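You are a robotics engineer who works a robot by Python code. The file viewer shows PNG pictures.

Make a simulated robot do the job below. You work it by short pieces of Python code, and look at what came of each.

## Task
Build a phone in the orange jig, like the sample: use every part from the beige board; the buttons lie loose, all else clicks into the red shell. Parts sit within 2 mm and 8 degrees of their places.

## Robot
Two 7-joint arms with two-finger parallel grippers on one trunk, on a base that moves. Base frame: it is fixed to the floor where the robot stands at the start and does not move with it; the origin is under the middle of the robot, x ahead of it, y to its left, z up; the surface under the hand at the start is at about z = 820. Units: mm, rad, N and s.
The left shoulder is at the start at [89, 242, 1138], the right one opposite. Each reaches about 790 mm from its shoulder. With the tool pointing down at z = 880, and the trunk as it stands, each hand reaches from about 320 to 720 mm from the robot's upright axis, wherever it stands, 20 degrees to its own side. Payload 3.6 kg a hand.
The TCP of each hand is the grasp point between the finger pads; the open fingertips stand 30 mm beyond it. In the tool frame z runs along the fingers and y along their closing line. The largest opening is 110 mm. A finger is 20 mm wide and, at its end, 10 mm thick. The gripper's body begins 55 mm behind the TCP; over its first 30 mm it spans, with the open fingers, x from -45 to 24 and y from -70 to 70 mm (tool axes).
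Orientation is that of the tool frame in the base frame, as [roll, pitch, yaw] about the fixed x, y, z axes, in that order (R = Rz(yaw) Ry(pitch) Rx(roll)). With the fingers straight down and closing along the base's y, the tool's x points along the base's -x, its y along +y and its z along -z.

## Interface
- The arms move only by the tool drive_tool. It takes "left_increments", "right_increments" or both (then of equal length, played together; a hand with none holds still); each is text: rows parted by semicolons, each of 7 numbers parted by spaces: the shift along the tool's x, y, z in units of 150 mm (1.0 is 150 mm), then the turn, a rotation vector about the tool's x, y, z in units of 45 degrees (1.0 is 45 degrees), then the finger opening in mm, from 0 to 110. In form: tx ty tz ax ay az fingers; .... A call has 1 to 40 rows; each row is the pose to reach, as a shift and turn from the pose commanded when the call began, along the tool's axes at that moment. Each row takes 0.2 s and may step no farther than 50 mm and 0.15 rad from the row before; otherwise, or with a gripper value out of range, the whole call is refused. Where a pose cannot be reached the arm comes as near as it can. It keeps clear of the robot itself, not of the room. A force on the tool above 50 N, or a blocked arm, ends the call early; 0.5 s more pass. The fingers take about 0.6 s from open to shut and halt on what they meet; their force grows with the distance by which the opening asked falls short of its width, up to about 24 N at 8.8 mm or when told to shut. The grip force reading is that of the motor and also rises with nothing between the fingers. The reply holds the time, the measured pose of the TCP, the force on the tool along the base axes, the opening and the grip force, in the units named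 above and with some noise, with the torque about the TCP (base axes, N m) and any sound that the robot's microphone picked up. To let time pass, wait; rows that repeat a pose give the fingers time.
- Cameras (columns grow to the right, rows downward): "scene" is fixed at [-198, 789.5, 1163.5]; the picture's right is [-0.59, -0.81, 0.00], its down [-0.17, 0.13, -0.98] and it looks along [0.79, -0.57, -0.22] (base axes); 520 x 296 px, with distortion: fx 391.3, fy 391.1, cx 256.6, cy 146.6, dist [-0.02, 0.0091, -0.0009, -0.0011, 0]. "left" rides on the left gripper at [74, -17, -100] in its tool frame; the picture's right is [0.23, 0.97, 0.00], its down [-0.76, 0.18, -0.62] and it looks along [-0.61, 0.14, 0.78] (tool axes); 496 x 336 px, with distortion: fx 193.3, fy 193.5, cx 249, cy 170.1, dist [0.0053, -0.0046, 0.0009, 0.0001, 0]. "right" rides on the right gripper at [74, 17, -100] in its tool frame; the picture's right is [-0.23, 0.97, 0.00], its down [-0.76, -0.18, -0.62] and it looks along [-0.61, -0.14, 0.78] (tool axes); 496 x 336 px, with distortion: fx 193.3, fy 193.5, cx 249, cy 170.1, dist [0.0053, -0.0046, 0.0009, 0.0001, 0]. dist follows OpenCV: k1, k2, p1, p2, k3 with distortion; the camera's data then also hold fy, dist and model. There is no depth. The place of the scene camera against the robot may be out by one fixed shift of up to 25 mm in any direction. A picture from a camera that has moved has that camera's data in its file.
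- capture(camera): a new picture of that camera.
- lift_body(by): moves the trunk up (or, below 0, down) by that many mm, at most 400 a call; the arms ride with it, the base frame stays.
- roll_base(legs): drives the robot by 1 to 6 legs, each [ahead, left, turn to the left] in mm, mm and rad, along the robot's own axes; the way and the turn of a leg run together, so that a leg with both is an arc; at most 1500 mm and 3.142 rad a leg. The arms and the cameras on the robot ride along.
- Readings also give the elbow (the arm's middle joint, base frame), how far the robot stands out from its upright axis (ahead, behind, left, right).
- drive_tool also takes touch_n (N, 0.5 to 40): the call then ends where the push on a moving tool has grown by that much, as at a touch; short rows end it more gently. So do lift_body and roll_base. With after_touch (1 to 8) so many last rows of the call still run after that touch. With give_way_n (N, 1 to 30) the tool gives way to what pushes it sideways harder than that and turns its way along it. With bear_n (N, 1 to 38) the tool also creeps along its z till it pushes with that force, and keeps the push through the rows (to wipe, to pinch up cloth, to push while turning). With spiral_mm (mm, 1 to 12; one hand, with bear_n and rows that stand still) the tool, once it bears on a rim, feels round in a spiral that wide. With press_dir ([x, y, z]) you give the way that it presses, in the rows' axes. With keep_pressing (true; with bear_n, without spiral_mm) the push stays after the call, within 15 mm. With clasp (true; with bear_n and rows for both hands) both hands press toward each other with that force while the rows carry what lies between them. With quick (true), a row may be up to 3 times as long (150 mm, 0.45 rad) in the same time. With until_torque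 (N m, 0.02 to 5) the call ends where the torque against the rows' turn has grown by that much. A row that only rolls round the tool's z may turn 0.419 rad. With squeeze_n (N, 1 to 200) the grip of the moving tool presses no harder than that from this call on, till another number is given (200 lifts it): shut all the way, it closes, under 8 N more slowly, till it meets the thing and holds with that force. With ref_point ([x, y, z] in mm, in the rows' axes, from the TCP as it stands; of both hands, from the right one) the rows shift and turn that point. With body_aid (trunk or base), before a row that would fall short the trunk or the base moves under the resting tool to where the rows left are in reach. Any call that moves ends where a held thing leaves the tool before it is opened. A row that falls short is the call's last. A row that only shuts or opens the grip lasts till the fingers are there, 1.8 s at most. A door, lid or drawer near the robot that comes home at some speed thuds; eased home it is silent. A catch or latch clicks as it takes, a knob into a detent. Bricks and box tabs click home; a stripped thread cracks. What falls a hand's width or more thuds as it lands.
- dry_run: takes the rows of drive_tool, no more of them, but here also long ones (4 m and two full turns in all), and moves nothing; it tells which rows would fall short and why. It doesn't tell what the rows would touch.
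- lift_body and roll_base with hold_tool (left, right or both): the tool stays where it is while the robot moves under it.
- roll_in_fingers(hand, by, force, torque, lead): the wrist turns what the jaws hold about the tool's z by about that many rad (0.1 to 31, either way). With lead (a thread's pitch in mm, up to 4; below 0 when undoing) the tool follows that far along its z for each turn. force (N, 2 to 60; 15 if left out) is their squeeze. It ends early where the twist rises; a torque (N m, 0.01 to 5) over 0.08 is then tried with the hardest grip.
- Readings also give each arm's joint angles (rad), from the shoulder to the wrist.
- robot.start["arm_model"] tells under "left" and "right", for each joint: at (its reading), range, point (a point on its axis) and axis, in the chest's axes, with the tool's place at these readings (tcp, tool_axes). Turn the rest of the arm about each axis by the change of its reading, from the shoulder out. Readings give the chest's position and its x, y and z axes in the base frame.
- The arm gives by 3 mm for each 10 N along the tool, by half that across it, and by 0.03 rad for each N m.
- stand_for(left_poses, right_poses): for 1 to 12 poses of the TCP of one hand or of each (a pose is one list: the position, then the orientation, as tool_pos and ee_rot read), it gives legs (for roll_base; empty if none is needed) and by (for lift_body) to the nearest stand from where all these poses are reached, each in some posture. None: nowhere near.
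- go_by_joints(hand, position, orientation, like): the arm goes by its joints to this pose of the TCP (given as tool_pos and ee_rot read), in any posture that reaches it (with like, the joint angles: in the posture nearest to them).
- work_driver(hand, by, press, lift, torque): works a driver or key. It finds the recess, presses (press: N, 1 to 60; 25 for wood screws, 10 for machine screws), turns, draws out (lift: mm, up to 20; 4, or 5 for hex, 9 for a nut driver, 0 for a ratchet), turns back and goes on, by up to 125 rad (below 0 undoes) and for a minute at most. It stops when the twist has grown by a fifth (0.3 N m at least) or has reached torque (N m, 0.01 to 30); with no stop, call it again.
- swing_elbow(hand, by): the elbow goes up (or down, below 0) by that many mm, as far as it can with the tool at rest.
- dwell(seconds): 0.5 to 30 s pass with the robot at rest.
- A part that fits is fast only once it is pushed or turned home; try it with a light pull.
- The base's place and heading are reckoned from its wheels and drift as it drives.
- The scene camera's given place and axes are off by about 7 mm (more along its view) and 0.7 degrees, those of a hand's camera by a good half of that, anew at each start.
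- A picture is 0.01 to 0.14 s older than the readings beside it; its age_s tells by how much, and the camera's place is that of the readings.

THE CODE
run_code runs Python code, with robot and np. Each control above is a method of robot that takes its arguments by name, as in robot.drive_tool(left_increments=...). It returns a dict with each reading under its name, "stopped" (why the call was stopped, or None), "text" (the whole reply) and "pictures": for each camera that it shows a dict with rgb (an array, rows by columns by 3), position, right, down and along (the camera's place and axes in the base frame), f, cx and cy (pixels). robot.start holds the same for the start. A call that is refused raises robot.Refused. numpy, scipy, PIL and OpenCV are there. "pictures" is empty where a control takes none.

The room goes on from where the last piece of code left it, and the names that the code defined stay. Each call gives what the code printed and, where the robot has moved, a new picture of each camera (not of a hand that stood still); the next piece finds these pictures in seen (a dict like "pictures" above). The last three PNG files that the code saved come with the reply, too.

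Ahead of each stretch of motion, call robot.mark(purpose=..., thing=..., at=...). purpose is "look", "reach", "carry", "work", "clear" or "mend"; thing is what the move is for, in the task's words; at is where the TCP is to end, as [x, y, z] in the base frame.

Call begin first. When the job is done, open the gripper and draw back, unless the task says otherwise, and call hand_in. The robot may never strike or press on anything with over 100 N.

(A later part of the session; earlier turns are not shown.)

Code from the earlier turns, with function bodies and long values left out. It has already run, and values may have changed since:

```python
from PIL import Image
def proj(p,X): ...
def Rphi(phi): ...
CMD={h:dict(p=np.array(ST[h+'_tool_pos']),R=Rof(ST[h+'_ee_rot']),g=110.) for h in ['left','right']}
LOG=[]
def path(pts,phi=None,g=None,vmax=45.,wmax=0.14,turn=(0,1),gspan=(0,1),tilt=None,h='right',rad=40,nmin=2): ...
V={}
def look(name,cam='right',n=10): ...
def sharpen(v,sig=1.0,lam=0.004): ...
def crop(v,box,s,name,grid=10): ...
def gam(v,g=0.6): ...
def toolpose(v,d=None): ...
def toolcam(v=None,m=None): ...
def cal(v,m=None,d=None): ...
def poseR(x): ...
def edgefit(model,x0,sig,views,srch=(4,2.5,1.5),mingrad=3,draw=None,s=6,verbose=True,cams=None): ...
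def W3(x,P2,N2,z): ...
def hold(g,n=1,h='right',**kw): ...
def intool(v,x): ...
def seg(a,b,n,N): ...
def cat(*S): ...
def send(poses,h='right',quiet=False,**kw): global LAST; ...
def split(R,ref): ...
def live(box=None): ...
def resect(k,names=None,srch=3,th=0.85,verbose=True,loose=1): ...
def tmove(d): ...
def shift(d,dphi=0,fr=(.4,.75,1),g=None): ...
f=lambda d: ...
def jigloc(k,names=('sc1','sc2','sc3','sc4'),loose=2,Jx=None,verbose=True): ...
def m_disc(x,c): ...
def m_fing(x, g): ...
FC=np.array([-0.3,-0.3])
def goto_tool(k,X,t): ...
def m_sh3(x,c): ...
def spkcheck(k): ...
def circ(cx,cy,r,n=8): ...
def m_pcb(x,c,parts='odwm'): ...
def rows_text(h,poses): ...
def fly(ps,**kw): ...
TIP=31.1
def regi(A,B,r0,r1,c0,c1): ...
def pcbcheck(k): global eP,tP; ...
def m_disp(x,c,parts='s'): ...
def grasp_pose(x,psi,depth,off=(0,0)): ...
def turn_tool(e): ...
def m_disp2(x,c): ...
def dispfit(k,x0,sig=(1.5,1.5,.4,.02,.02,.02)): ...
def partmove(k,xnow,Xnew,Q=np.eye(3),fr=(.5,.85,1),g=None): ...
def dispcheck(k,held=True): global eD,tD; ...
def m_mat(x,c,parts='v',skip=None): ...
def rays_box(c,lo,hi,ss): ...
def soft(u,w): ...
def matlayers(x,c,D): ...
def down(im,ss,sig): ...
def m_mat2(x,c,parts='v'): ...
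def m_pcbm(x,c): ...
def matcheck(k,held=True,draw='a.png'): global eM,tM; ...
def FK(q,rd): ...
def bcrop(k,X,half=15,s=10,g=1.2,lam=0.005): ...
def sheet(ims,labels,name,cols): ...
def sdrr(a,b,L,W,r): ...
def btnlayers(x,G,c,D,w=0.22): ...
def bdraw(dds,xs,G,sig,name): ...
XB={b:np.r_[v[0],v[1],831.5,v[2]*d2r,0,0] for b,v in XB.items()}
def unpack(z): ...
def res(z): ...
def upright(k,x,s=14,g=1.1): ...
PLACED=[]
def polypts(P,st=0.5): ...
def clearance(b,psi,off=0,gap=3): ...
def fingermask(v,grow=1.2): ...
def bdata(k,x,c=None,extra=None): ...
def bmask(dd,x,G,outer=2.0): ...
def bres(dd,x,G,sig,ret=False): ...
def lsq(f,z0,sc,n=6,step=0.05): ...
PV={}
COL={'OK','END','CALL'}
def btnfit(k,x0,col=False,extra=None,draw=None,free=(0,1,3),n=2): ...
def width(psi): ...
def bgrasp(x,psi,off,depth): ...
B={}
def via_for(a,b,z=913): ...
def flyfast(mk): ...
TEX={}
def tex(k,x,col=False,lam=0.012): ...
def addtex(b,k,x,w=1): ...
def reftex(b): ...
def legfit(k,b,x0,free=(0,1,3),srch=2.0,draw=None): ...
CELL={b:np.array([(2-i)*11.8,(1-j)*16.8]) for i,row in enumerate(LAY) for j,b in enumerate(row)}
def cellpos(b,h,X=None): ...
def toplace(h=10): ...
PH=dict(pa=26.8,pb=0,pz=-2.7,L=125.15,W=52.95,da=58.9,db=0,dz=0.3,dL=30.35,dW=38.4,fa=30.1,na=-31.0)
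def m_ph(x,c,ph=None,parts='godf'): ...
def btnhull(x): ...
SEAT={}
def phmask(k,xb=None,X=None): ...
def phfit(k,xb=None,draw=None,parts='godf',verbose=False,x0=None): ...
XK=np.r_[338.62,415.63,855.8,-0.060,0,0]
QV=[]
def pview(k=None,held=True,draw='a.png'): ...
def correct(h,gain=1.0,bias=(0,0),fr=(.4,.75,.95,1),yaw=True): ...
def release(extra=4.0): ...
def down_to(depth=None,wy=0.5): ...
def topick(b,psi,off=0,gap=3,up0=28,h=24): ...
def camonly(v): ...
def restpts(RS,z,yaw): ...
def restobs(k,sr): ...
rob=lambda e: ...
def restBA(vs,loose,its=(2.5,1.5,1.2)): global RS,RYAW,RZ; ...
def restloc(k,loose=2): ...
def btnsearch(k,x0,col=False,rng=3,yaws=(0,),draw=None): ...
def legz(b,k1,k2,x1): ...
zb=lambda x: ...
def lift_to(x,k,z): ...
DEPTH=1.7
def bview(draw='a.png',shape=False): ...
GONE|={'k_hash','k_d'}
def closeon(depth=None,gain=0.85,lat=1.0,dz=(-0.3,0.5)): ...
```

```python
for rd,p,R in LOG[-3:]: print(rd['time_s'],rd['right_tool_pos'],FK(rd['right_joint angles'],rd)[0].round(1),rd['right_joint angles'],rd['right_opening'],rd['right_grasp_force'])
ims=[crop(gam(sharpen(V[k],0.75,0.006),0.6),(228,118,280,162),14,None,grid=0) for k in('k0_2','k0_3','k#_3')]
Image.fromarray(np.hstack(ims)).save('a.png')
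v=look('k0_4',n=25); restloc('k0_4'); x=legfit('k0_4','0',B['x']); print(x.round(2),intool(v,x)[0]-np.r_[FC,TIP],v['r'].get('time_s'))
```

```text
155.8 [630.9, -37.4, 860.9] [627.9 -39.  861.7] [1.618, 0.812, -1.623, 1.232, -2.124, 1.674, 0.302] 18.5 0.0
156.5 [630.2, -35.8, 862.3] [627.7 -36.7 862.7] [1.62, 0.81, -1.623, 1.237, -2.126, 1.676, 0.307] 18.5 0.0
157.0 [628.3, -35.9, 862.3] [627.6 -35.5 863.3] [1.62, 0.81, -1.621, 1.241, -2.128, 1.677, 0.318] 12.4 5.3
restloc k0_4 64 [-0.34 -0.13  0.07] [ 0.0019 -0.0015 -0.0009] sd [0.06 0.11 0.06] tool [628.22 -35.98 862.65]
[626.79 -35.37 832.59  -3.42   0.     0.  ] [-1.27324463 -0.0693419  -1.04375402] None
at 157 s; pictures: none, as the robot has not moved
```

```python
def along_ray(t,depth):
    c=toolcam()['position']; return c+(t-c)*(TIP-depth-c[2])/(t[2]-c[2])
B['t']=along_ray(B['t'],1.45); print(B['t'])
toplace()
v=pview()
```

```text
[-1.33781218 -0.32689956 29.65      ]
t=163.2 pos [311.3, 416.1, 901.5] cmd [314.7 417.1 903.2] phi -3.8 zaxis [ 0.0016 -0.0067] F [0.0, -0.1, -0.6] M [0.01, -0.01, 0.01] open 12.4 grip 4.9 q [1.84, -0.22, -1.79, 1.69, -1.99, 1.59, -1.54]
q0_4 offset [-0.62 -0.28  9.88] yaw 0.006 | ncc 0.91 slip [-0.04  0.  ] | mat [338.524 415.551 855.791  -0.059] E [-1.794  0.27  -1.833  0.009] d [ 2.23  1.09 -0.11]
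at 163 s; pictures: scene, right, s.png, a.png
```

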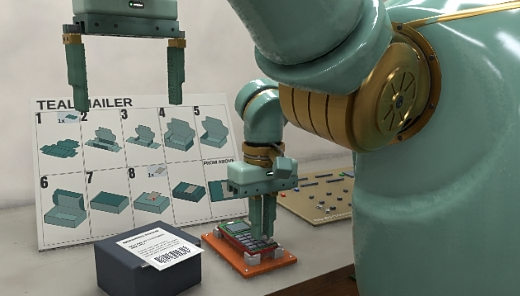

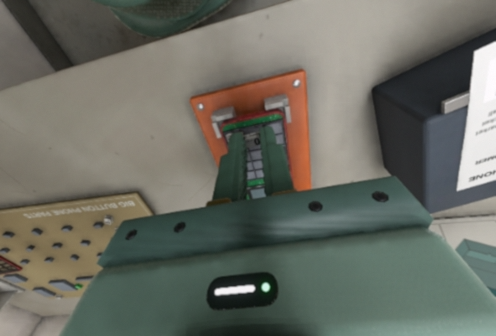

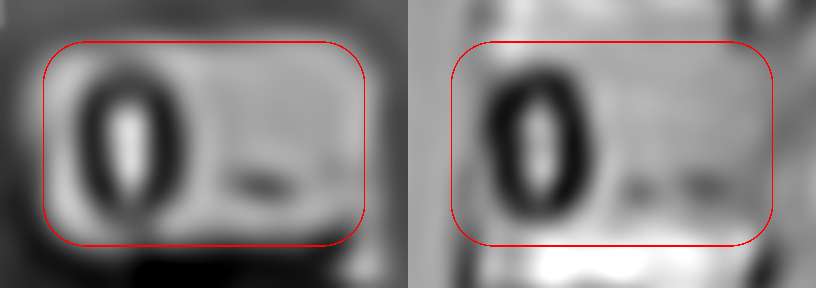

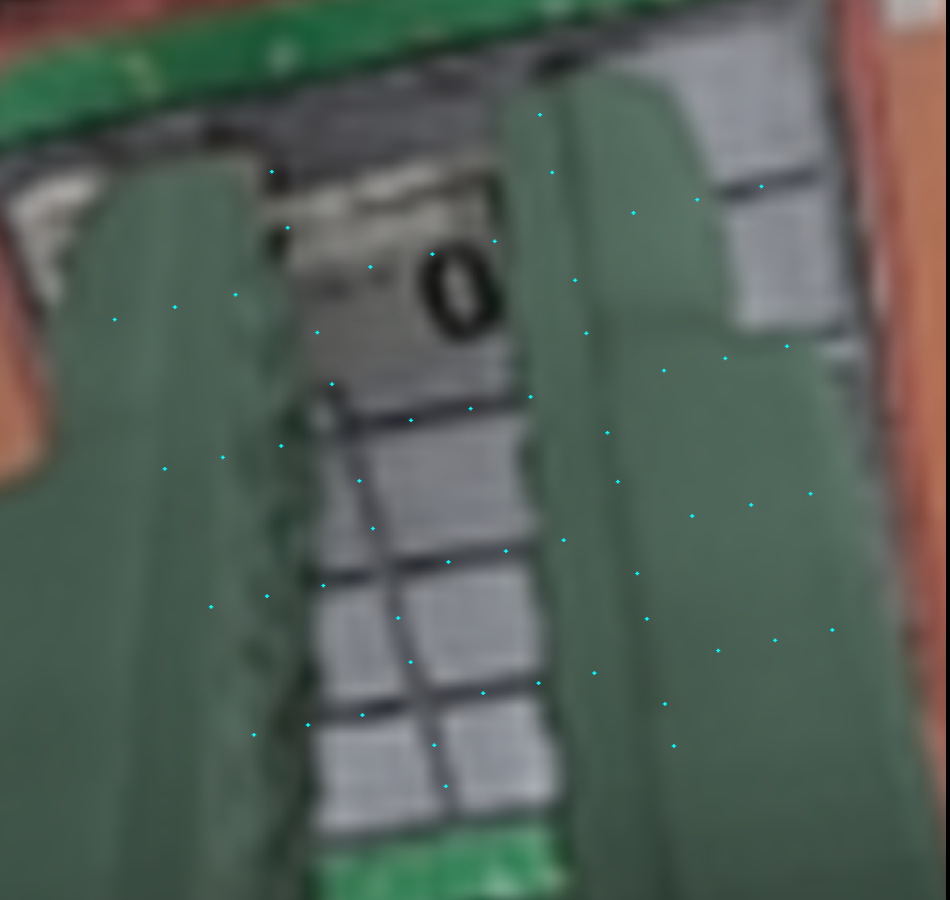

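```python
def phcal(ks,names=('pa','pb','L','W','da','db','fa','na')):
    global XK
    def model(x,c):
        q=dict(PH); q.update(zip(names,x[6:])); return m_ph(x,c,q)
    x=edgefit(model,np.r_[XK,[PH[n] for n in names]],np.r_[1,1,.1,.01,.001,.001,[.5]*len(names)],ks,srch=(1.8,1.2),mingrad=2.5,verbose=False)
    PH.update(zip(names,x[6:].round(3))); XK=np.r_[x[:4],0,0]; print(XK.round(3),{n:float(PH[n]) for n in names})
phmask('m9'); phcal(['m9']+[q[0] for q in QV])
PARTS='godf'
def phfit(k,xb=None,draw=None,parts='godf',verbose=False,x0=None,s=0.5):
    phmask(k,xb); x0=XK if x0 is None else x0
    return edgefit(lambda x,c:m_ph(x,c,parts=parts),x0,[s,s,.2,.005,.001,.001],[k],srch=(1.8,1.2),mingrad=2.5,draw=draw,verbose=verbose)
for k,key,x,pl in QV: print(k,phfit(k,x,s=1)[:4].round(3),phfit(k,x,parts='g',s=1)[:4].round(3))
v=pview(B['k'])
v=correct(1.6)
```

```text
[338.575 415.612 855.806  -0.059   0.      0.   ] {'pa': 27.374, 'pb': 0.074, 'L': 124.863, 'W': 53.791, 'da': 58.791, 'db': 0.188, 'fa': 30.029, 'na': -30.651}
q1 [338.583 415.623 855.876  -0.059] [338.666 415.617 855.796  -0.06 ]
q#_4 [338.644 415.636 855.717  -0.059] [338.525 415.561 855.789  -0.062]
q#_5 [338.649 415.504 855.835  -0.058] [338.655 415.39  855.802  -0.061]
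q#_6 [338.573 415.654 855.721  -0.06 ] [338.513 415.546 855.773  -0.062]
q#_7 [338.648 415.457 855.742  -0.06 ] [338.59  415.356 855.78   -0.062]
q0_4 [338.618 415.54  855.777  -0.059] [338.513 415.576 855.801  -0.059]
q0_4 offset [-0.71 -0.28  9.9 ] yaw 0.006 | ncc 0.91 slip [-0.04  0.  ] | mat [338.614 415.545 855.777  -0.059] E [-1.794  0.27  -1.833  0.009] d [ 2.23  1.09 -0.11]
t=164.1 pos [312.2, 415.3, 893.5] cmd [315.5 417.3 894.9] phi -3.8 zaxis [ 0.0016 -0.0067] F [-0.3, -0.5, 0.5] M [0.01, -0.01, -0.02] open 12.4 grip 5.3 q [1.83, -0.22, -1.81, 1.69, -2.0, 1.57, -1.54]
q0_5 offset [ 0.79 -0.89  1.91] yaw 0.007 | ncc 0.91 slip [-0.01  0.  ] | mat [338.542 415.575 855.764  -0.059] E [-1.131 -0.633 -1.532  0.01 ] d [ 2.76  1.44 -0.06]
at 164 s; pictures: scene, right, s.png, a.png
```

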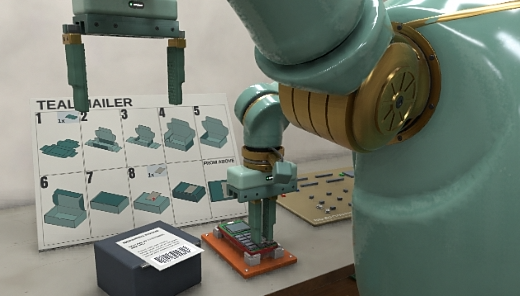

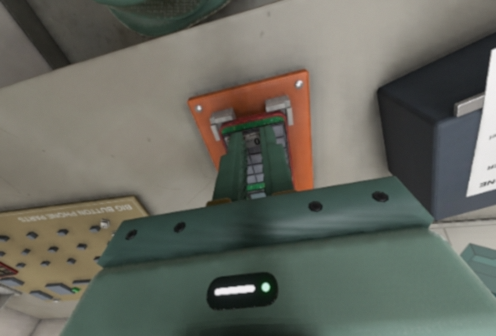

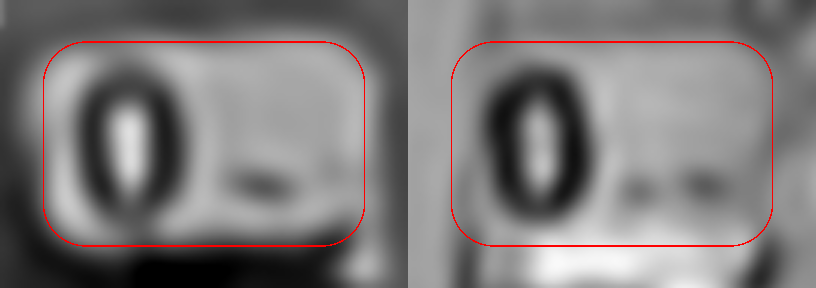

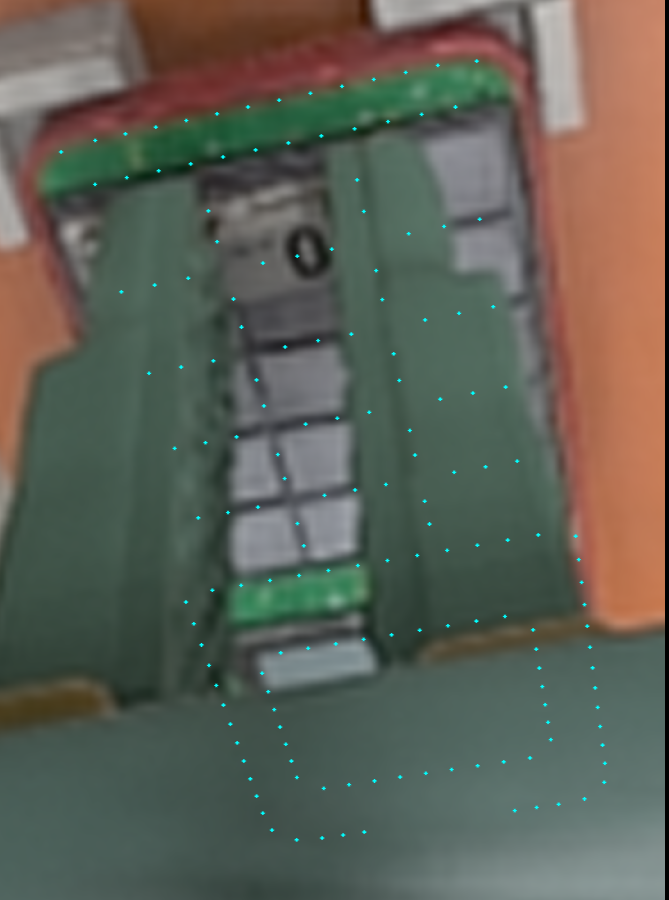

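```python
v=correct(1.2,fr=(.6,1))
```

```text
t=164.6 pos [312.3, 417.5, 892.1] cmd [314.7 418.2 894.1] phi -3.8 zaxis [ 0.0016 -0.0067] F [0.3, 0.7, 0.0] M [0.0, -0.02, 0.0] open 12.4 grip 5.1 q [1.83, -0.22, -1.81, 1.68, -2.0, 1.57, -1.54]
q0_6 offset [ 0.31 -0.18  0.37] yaw 0.007 | ncc 0.91 slip [-0.01  0.01] | mat [338.572 415.617 855.778  -0.059] E [-0.793 -0.782 -2.347  0.01 ] d [2.23 0.94 0.27]
at 165 s; pictures: scene, s.png, a.png
```

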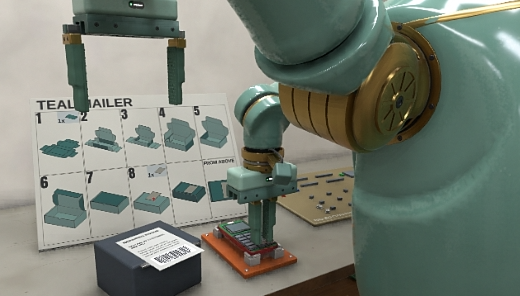

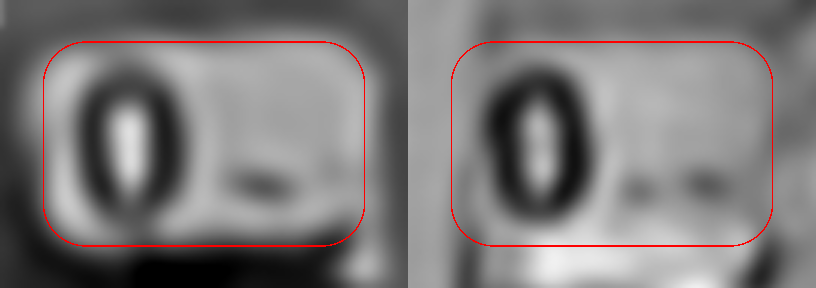

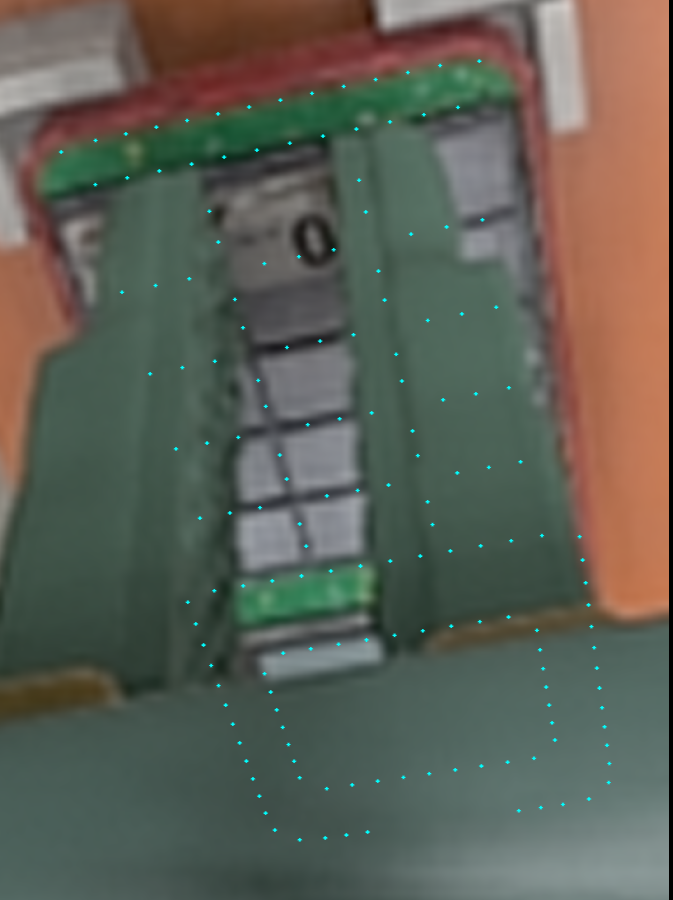

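```python
def release(extra=2.8):
    b=B['b']; c=CMD['right']; robot.mark(purpose='clear',thing='button '+b,at=c['p'].round(1).tolist()); o0=B['o'].copy()
    r=hold(width(B['psi'])+extra,n=2)
    v=pview(held=False); SEAT[b]=(B['o'].copy(),B['dy']); print('change',(B['o']-o0).round(2))
    crop(gam(sharpen(v,0.75,0.006),0.7),(205,100,305,180),9,'b.png',grid=0); return v
v=release()
```

```text
t=165.2 pos [311.8, 417.8, 892.1] cmd [314.7 418.2 894.1] phi -3.8 zaxis [ 0.0016 -0.0067] F [1.3, -0.6, 0.2] M [-0.01, -0.01, -0.01] open 16.7 grip 0.1 q [1.83, -0.23, -1.81, 1.68, -2.0, 1.57, -1.54]
    ['right_mean force: [-0.04, 0.08, 0.37]']
q0_7 offset [ 0.02 -0.08 -0.96] yaw -0.054 | ncc 0.82  | mat [338.593 415.488 855.764  -0.059] E [-1.204 -0.552 -2.186  0.009] d [2.27 0.88 0.43]
change [-0.29  0.1  -1.33]
at 165 s; pictures: scene, right, s.png, a.png, b.png
```

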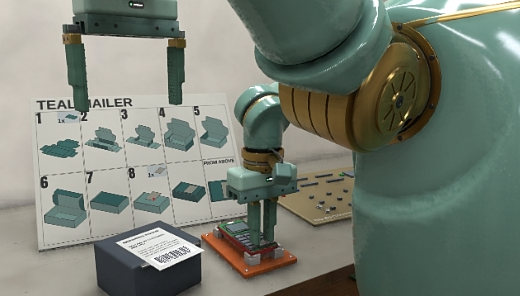

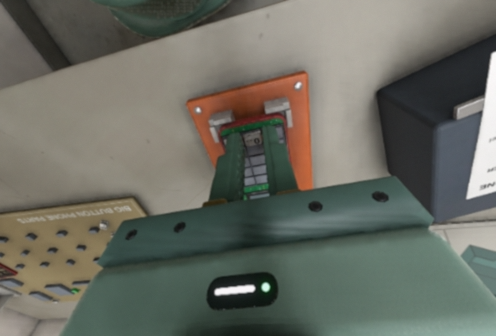

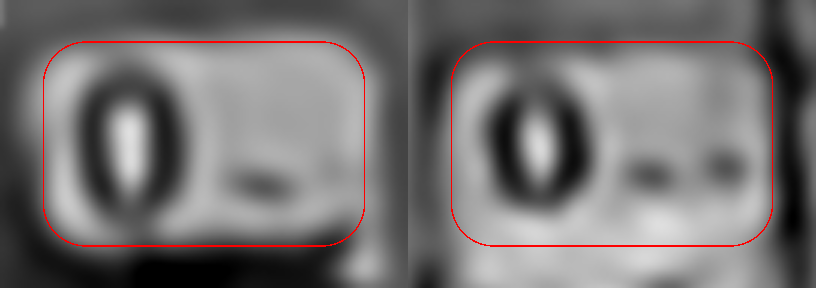

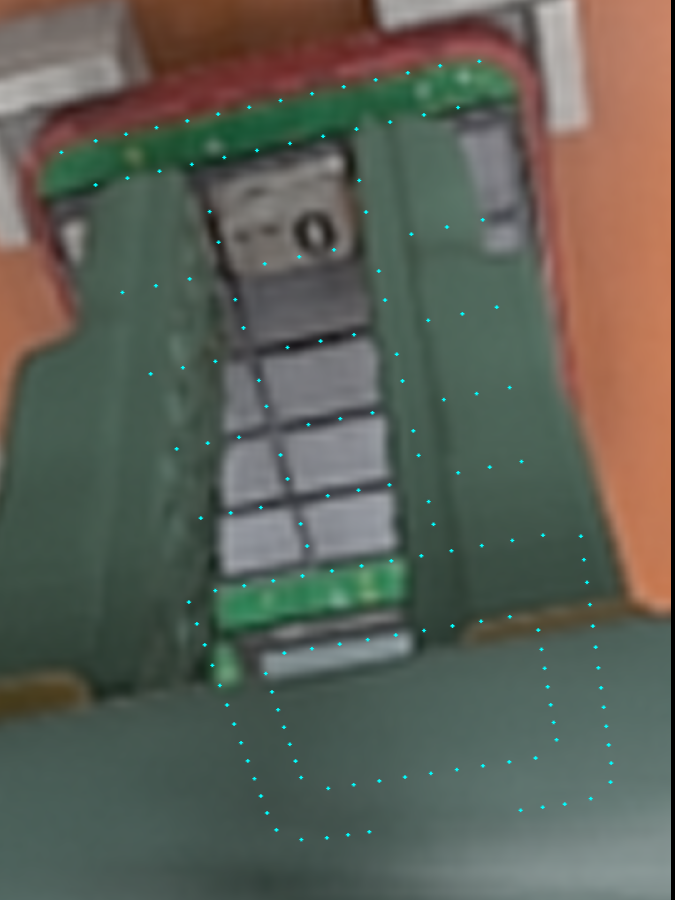

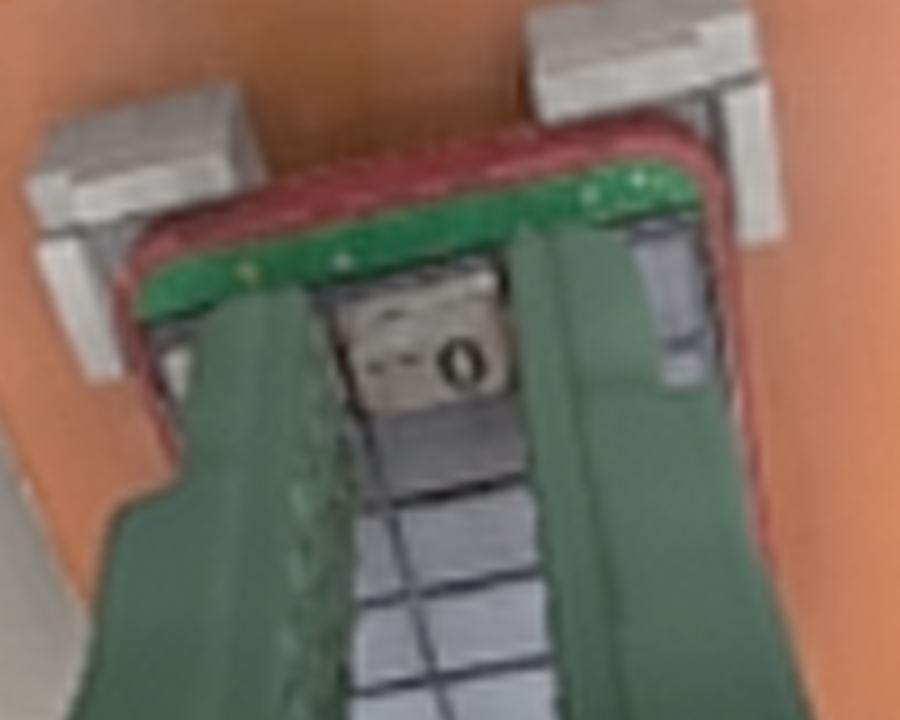

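```python
ims=[crop(gam(sharpen(V[k],0.75,0.004),0.7),(236,122,272,156),16,None,grid=0) for k in('k0_2','q0_6','q0_7','k#_2','q#_6','q#_7')]
sheet(ims,['k0_2','q0_6','q0_7','k#_2','q#_6','q#_7'],'a.png',3)
for k,b,x0 in [('k0_2','0',np.r_[628.14,-36.12,832.59,-3.42,0,0]),('k0_3','0',np.r_[626.79,-35.36,832.59,-3.42,0,0])]+[(q[0],'0' if q[0][1]=='0' else '#',q[2]) for q in QV]:
    x=legfit(k,b,x0,free=(0,1,3,4),srch=0.5); print(k,x[3:5].round(3),'ncc %.3f'%legfit.ncc)
```

```text
k0_2 [-3.42   0.017] ncc 0.954
k0_3 [-3.425  0.038] ncc 0.925
q1 [-0.071 -0.181] ncc 0.914
q#_4 [-0.046 -0.133] ncc 0.903
q#_5 [-0.044 -0.13 ] ncc 0.901
q#_6 [-0.043 -0.158] ncc 0.906
q#_7 [-0.053 -0.043] ncc 0.928
q0_4 [-0.07   0.087] ncc 0.914
q0_4 [-0.07   0.087] ncc 0.914
q0_5 [-0.069  0.08 ] ncc 0.916
q0_6 [-0.073  0.08 ] ncc 0.917
q0_7 [-0.142  0.318] ncc 0.922
at 165 s; pictures: a.png
```

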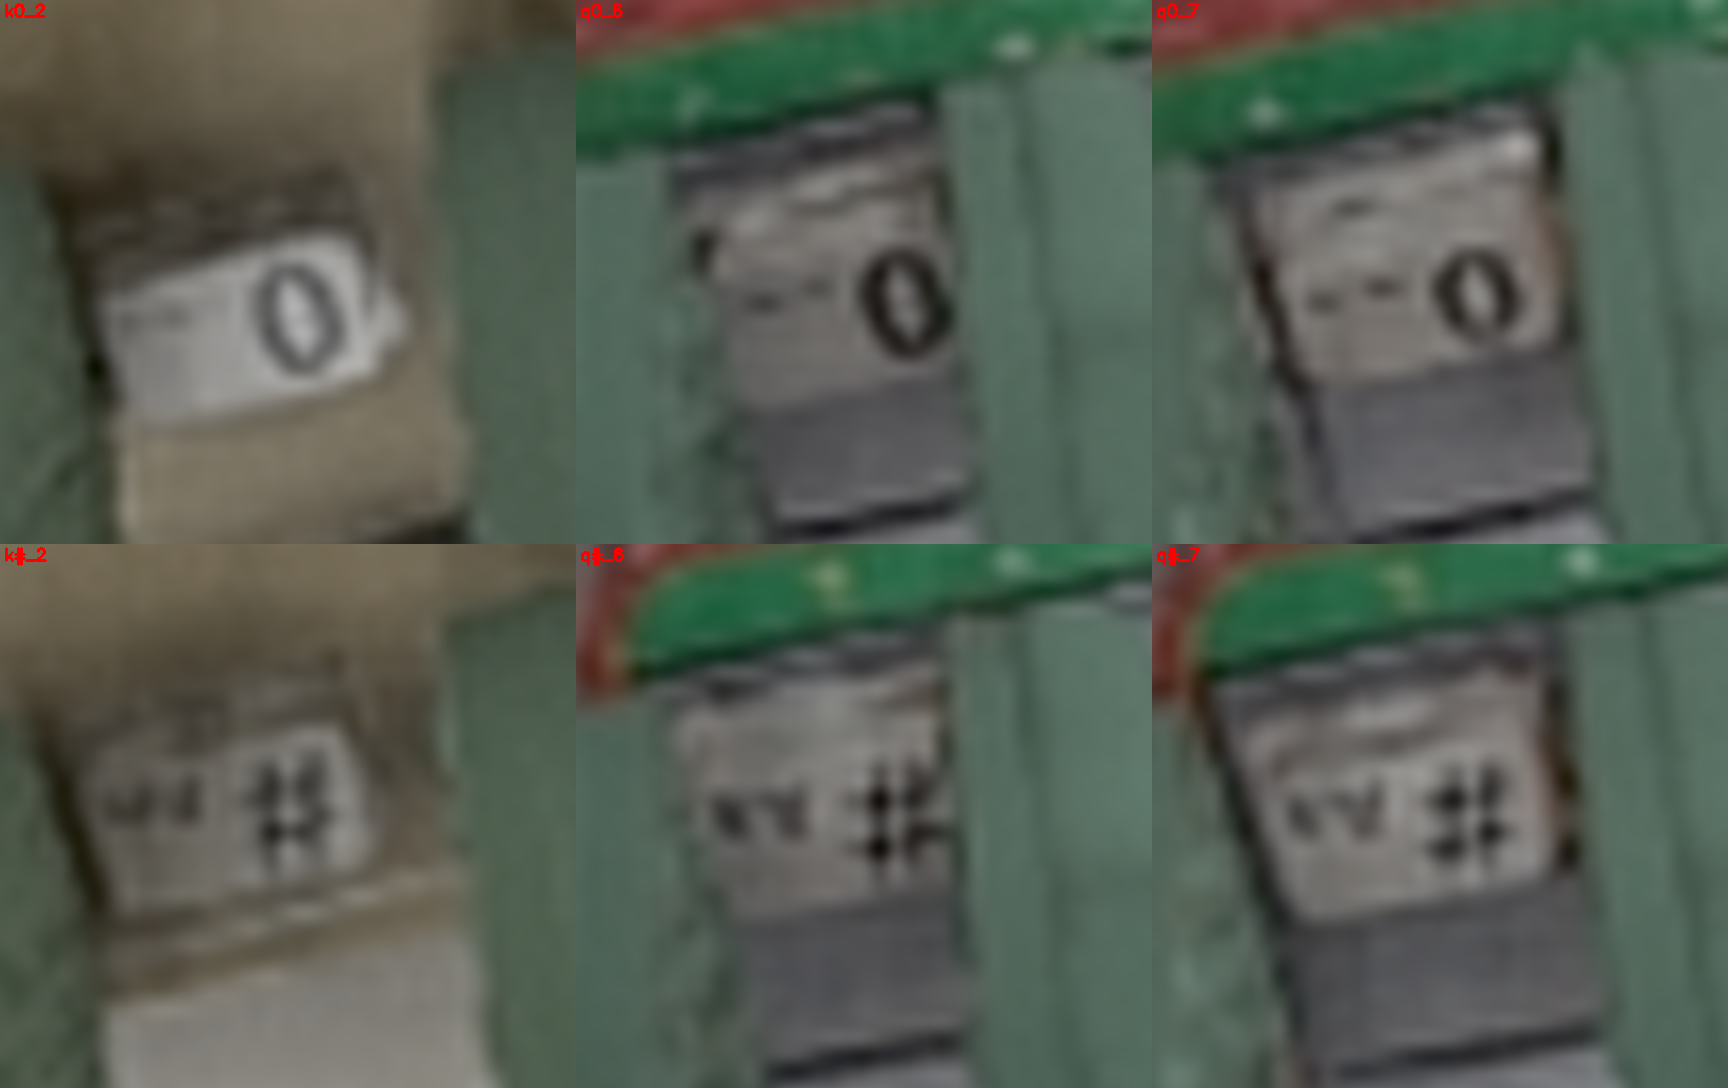

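```python
c=CMD['right']; robot.mark(purpose='clear',thing='button 0',at=(c['p']+[0,0,14]).round(1).tolist())
r=send([(c['p']+[0,0,4],c['R'],c['g']),(c['p']+[0,0,11],c['R'],19),(c['p']+[0,0,14],c['R'],19.5)])
v=pview(held=False)
x=legfit(B['k'],'0',B['xb'],free=(0,1,3,4),srch=0.5); print(x[3:5].round(3),'ncc %.3f'%legfit.ncc)
crop(gam(sharpen(v,0.75,0.004),0.7),(215,108,285,160),18,'b.png',grid=0)
```

```text
t=166.3 pos [311.4, 418.0, 905.8] cmd [314.7 418.2 908.1] phi -3.8 zaxis [ 0.0016 -0.0067] F [0.0, 0.1, -0.1] M [-0.02, -0.04, -0.02] open 19.0 grip 0.0 q [1.86, -0.22, -1.78, 1.69, -1.97, 1.59, -1.55]
q0_8 offset [ 0.2  -0.11 -0.97] yaw -0.044 | ncc 0.87  | mat [338.622 415.455 855.778  -0.057] E [-1.089  0.801 -1.922  0.01 ] d [2.46 1.33 0.37]
[-0.099  0.289] ncc 0.940
at 166 s; pictures: scene, right, s.png, a.png, b.png
```

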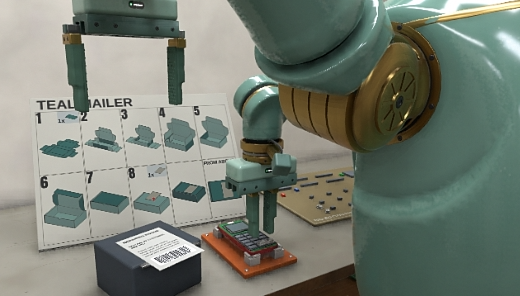

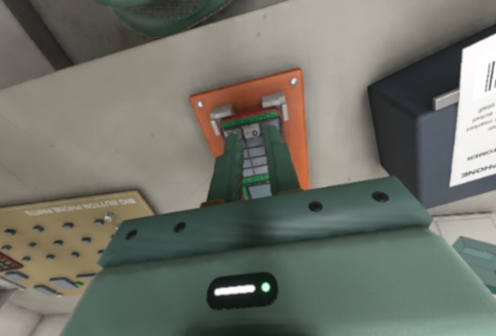

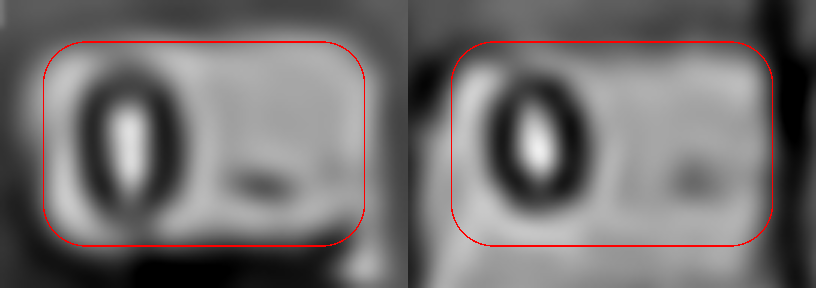

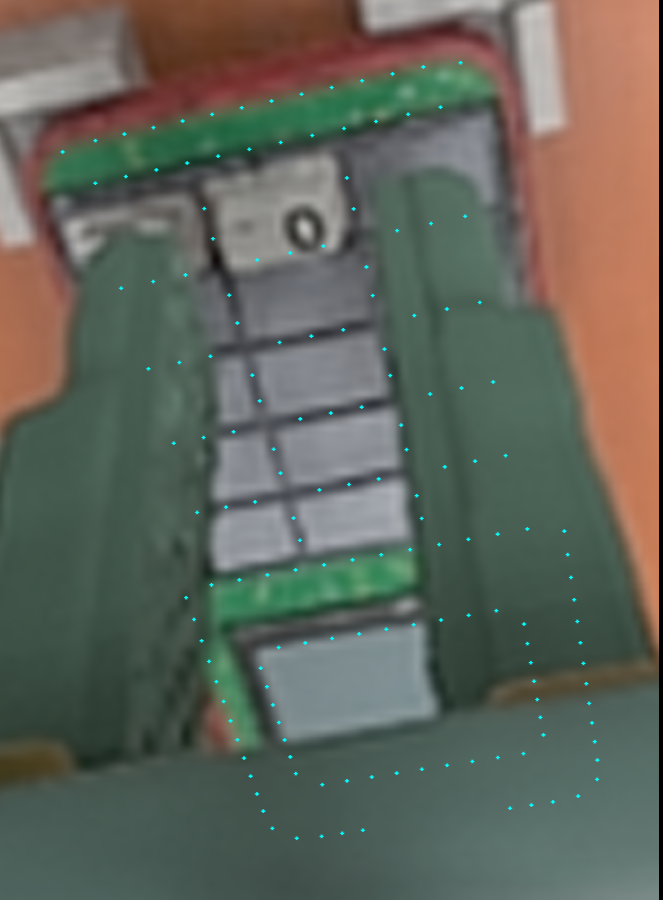

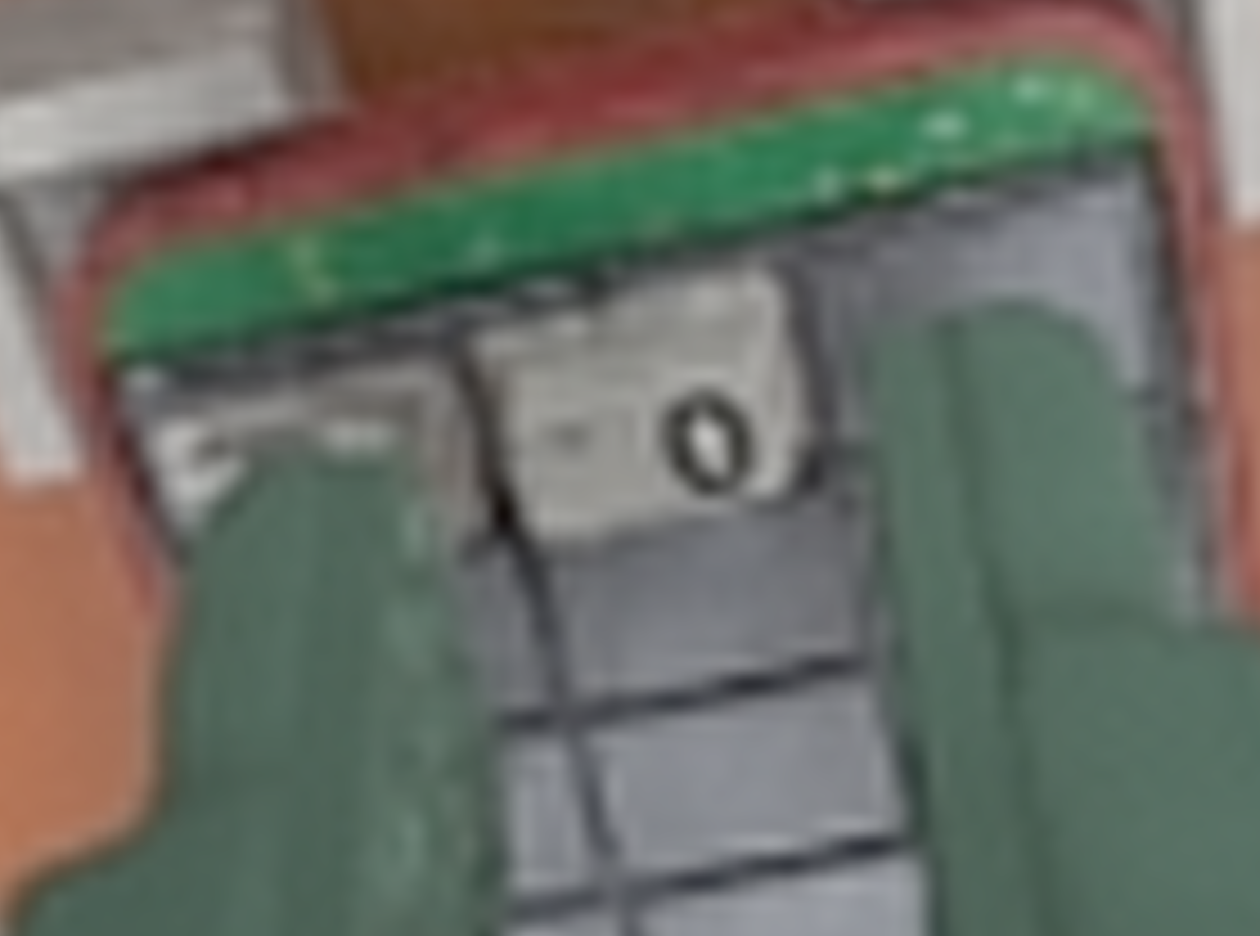

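```python
XK0=XK.copy()
B.update(psi=-np.pi/2,key=-1)
ph=XK[3]-np.pi/2; tgt=cellpos('0',-1.5)+[0.45,3,0]; pg=tgt-Rphi(ph)@np.r_[FC,TIP-2.3]
robot.mark(purpose='mend',thing='button 0',at=pg.round(1).tolist())
E=np.array([-0.9,-0.4,-1.8]); 
r=fly(path([pg-E+[0,0,11]],phi=ph-0.007,g=15,wmax=0.145))
k='q0_9'; v=look(k,n=30); jigloc(k,['sc1','sc3']); B['k']=k; B['n']=9
PLACED.append('0')
for parts in('g','o','d','godf'): X=phfit(k,None,'a.png',parts,s=2); print(parts,X[:4].round(3))
PLACED.remove('0')
crop(gam(sharpen(v,0.75,0.004),0.7),(215,95,315,170),14,'b.png',grid=0)
```

```text
t=169.3 pos [313.8, 419.7, 899.9] cmd [316.7 420.7 901.9] phi -93.9 zaxis [ 0.0003 -0.005 ] F [-0.3, 0.3, -0.6] M [0.02, 0.0, 0.0] open 15.0 grip 0.1 q [1.7, -0.2, -1.68, 1.67, -2.2, 1.79, -0.07]
jigloc ['sc1', 'sc3'] [1.2  0.06 0.18] [ 0.     -0.0009 -0.0034] res 0.04 tool [315.02 419.86 899.89]
g [337.995 414.922 855.688  -0.069]
o [337.449 414.31  855.891  -0.067]
d [337.934 414.451 855.685  -0.066]
godf [337.976 414.751 855.623  -0.074]
at 169 s; pictures: scene, right, a.png, b.png
```

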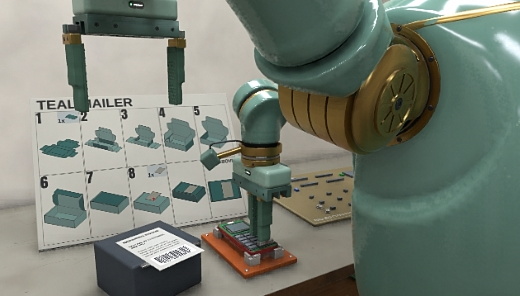

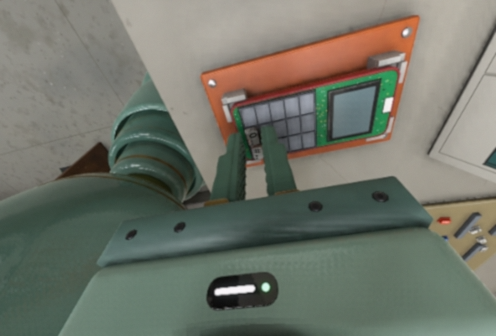

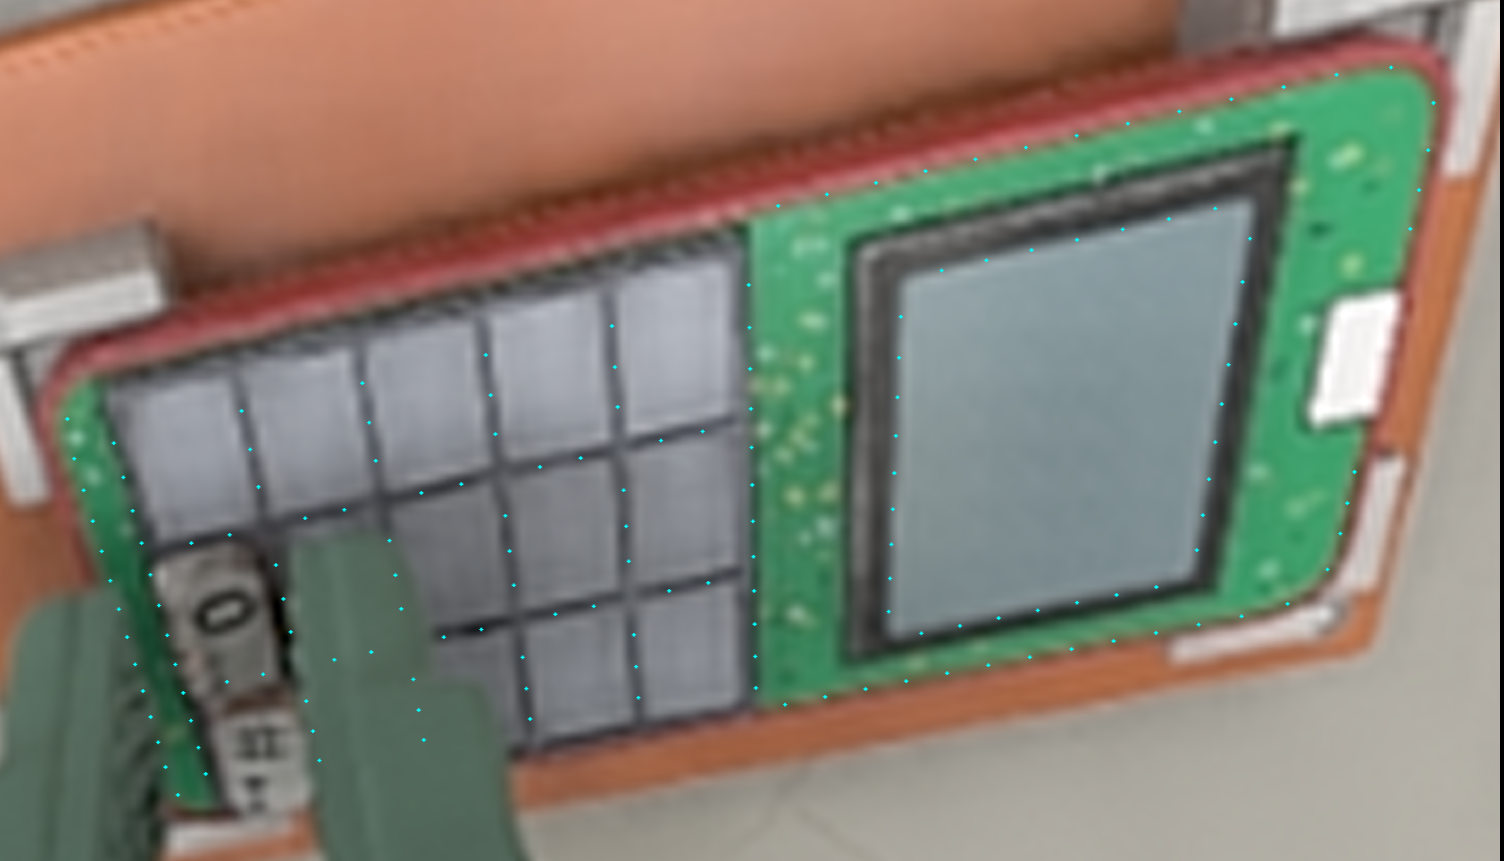

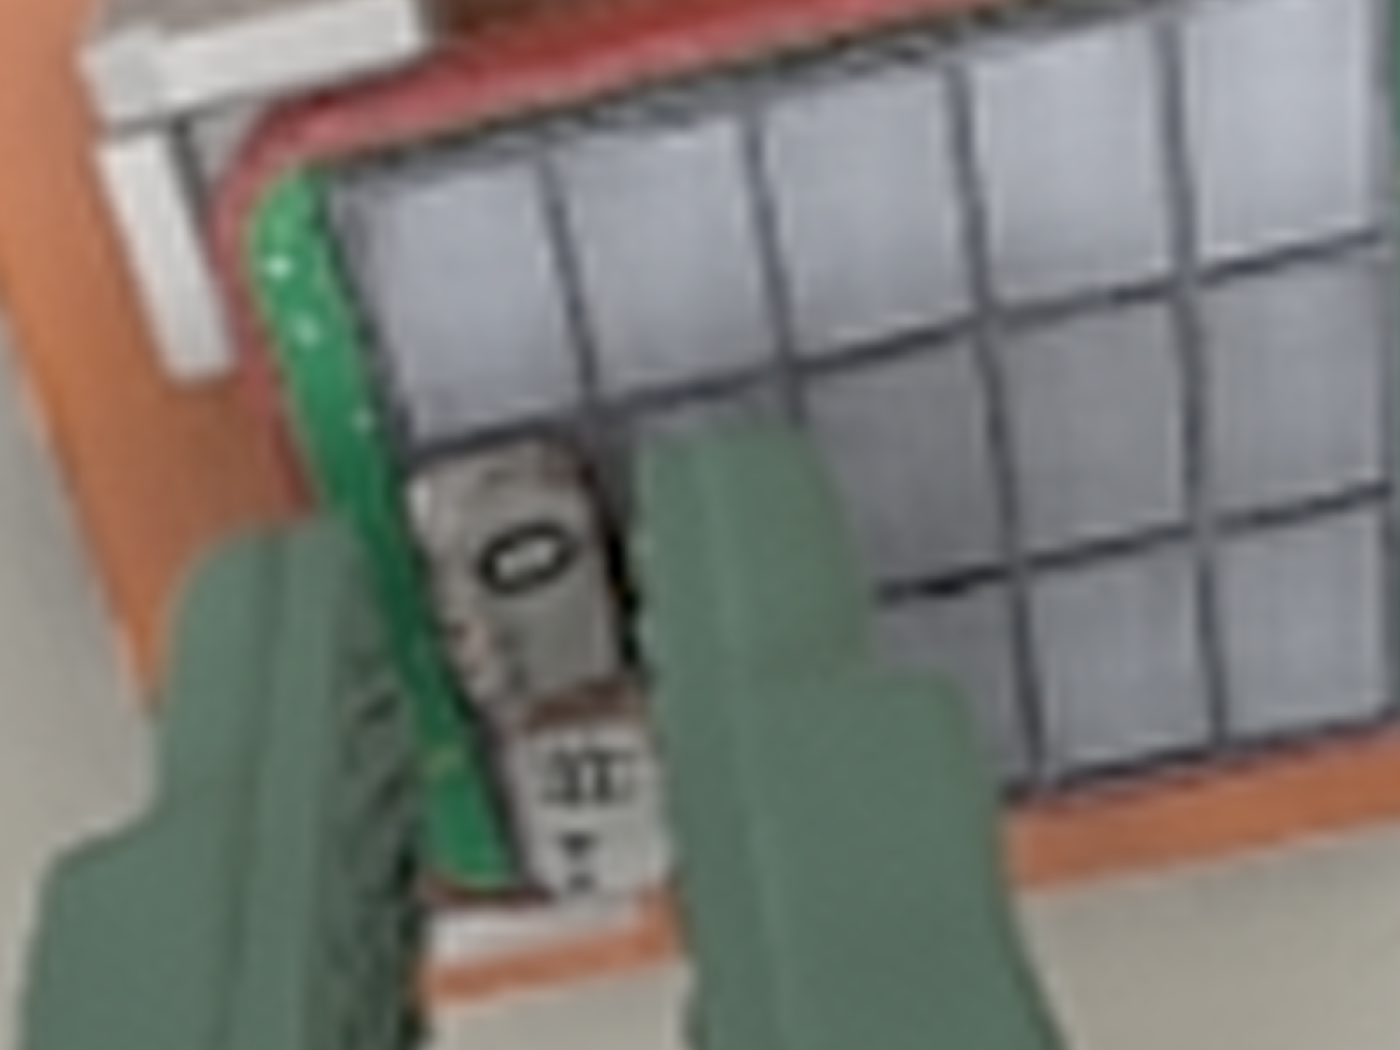

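```python
def m_mat2(x,c,parts='v'):
    px,py,h=11.8,16.8,1.5; S=[]
    for i in (-1.5,-.5,.5,1.5):
        for j in (-1,0,1): S.append(seg((i*px,j*py-6),(i*px,j*py+6),3,(1,0)))
    for j in (-.5,.5):
        for i in range(-2,3): S.append(seg((i*px-4,j*py),(i*px+4,j*py),2,(0,1)))
    P2,N2=cat(*S); P,N=W3(x,P2,N2,-h/2); d=c['position']-P; d/=np.linalg.norm(d,axis=1,keepdims=True)
    s=np.clip((d*N[:,0]).sum(1)/0.4,-1,1)*0.55
    return [(P+s[:,None]*N[:,0],N,'lum','v')]
XKS={}; PHS={}
def usekey(key):
    global XK,PH
    XK=XKS[key]; PH=PHS[key]
def recal(key,ks):
    usekey(key); phcal(ks); XKS[key]=XK; PHS[key]=PH
XKS[0]=XK0+[.55,0,0,0,0,0]; PHS[0]=dict(PH); XKS[-1]=np.r_[338.0,414.4,855.8,-0.07,0,0]; PHS[-1]=dict(PH)
for q in PHS.values(): q['pa']-=.55; q['da']-=.55; q['fa']-=.55; q['na']-=.55
recal(0,['m9']+sorted(set(q[0] for q in QV)))
recal(-1,['q0_9'])
for b in('0','#'):
    x=legfit('q0_9',b,np.r_[cellpos(b,-1.5),XK[3],0,0],srch=1.5); print(b,(poseR(XK).T@(x[:3]-cellpos(b,0))).round(2),round(x[3]-XK[3],3),legfit.ncc)
usekey(0)
for b,k in(('0','q0_7'),('0','q0_8'),('#','q#_7')):
    x=legfit(k,b,np.r_[cellpos(b,-1.5),XK[3],0,0],srch=1.5); print(b,k,(poseR(XK).T@(x[:3]-cellpos(b,0))).round(2),round(x[3]-XK[3],3),legfit.ncc)
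usekey(-1)
p,R=toolpose(V['q0_9']); print('finger centre rel. cell',poseR(XK).T@(p+R@np.r_[FC,TIP]-cellpos('0',-1.5)),split(R,-1.6)[0]+np.pi/2-XK[3])
```

```text
[339.069 415.469 855.853  -0.06    0.      0.   ] {'pa': 26.852, 'pb': 0.233, 'L': 124.849, 'W': 53.797, 'da': 58.225, 'db': 0.347, 'fa': 29.524, 'na': -31.183}
[338.064 414.454 855.777  -0.072   0.      0.   ] {'pa': 26.783, 'pb': 0.15, 'L': 125.404, 'W': 53.483, 'da': 58.625, 'db': 0.58, 'fa': 30.312, 'na': -30.998}
0 [ 0.21  0.02 -1.5 ] 0.03 0.9001515614302068
# [ 0.42  0.46 -1.5 ] 0.021 0.8568557137449713
0 q0_7 [-0.19 -0.17 -1.5 ] -0.053 0.8231858723316222
0 q0_8 [-0.   -0.26 -1.5 ] -0.04 0.8691480526544703
# q#_7 [-0.05 -0.05 -1.5 ] 0.004 0.9288264052390915
finger centre rel. cell [-0.02828719  3.26428791  8.51025671] 0.00018756049127365004
at 169 s; pictures: none, as the robot has not moved
```

```python
def fingers_rel(k,b):
    X=phfit(k,None,None,'godf'); p,R=toolpose(V[k]); o=poseR(X).T@(p+R@np.r_[FC,TIP]-X[:3])-np.r_[CELL[b],0]; print('finger centre rel. cell / wall top',o.round(2),'E',(p-CMD['right']['p']).round(2)); return o
c=CMD['right']; ps=shift([0,0,-10.5],fr=(.4,.8,1,1)); r=send(ps)
k='q0_10'; v=look(k,n=30); jigloc(k,['sc1','sc3'],verbose=False); PLACED.append('0'); o=fingers_rel(k,'0'); PLACED.remove('0')
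crop(gam(sharpen(v,0.75,0.004),0.7),(225,110,295,170),14,'b.png',grid=0)
```

```text
t=170.2 pos [311.7, 418.9, 889.2] cmd [316.7 420.7 891.4] phi -93.9 zaxis [-0.0011 -0.0069] F [-0.6, -0.6, 0.9] M [0.05, -0.02, -0.02] open 15.0 grip 0.0 q [1.68, -0.21, -1.7, 1.67, -2.21, 1.78, -0.06]
finger centre rel. cell / wall top [-0.8   3.17  2.67] E [-2.44 -0.86 -1.88]
at 170 s; pictures: scene, right, b.png
```

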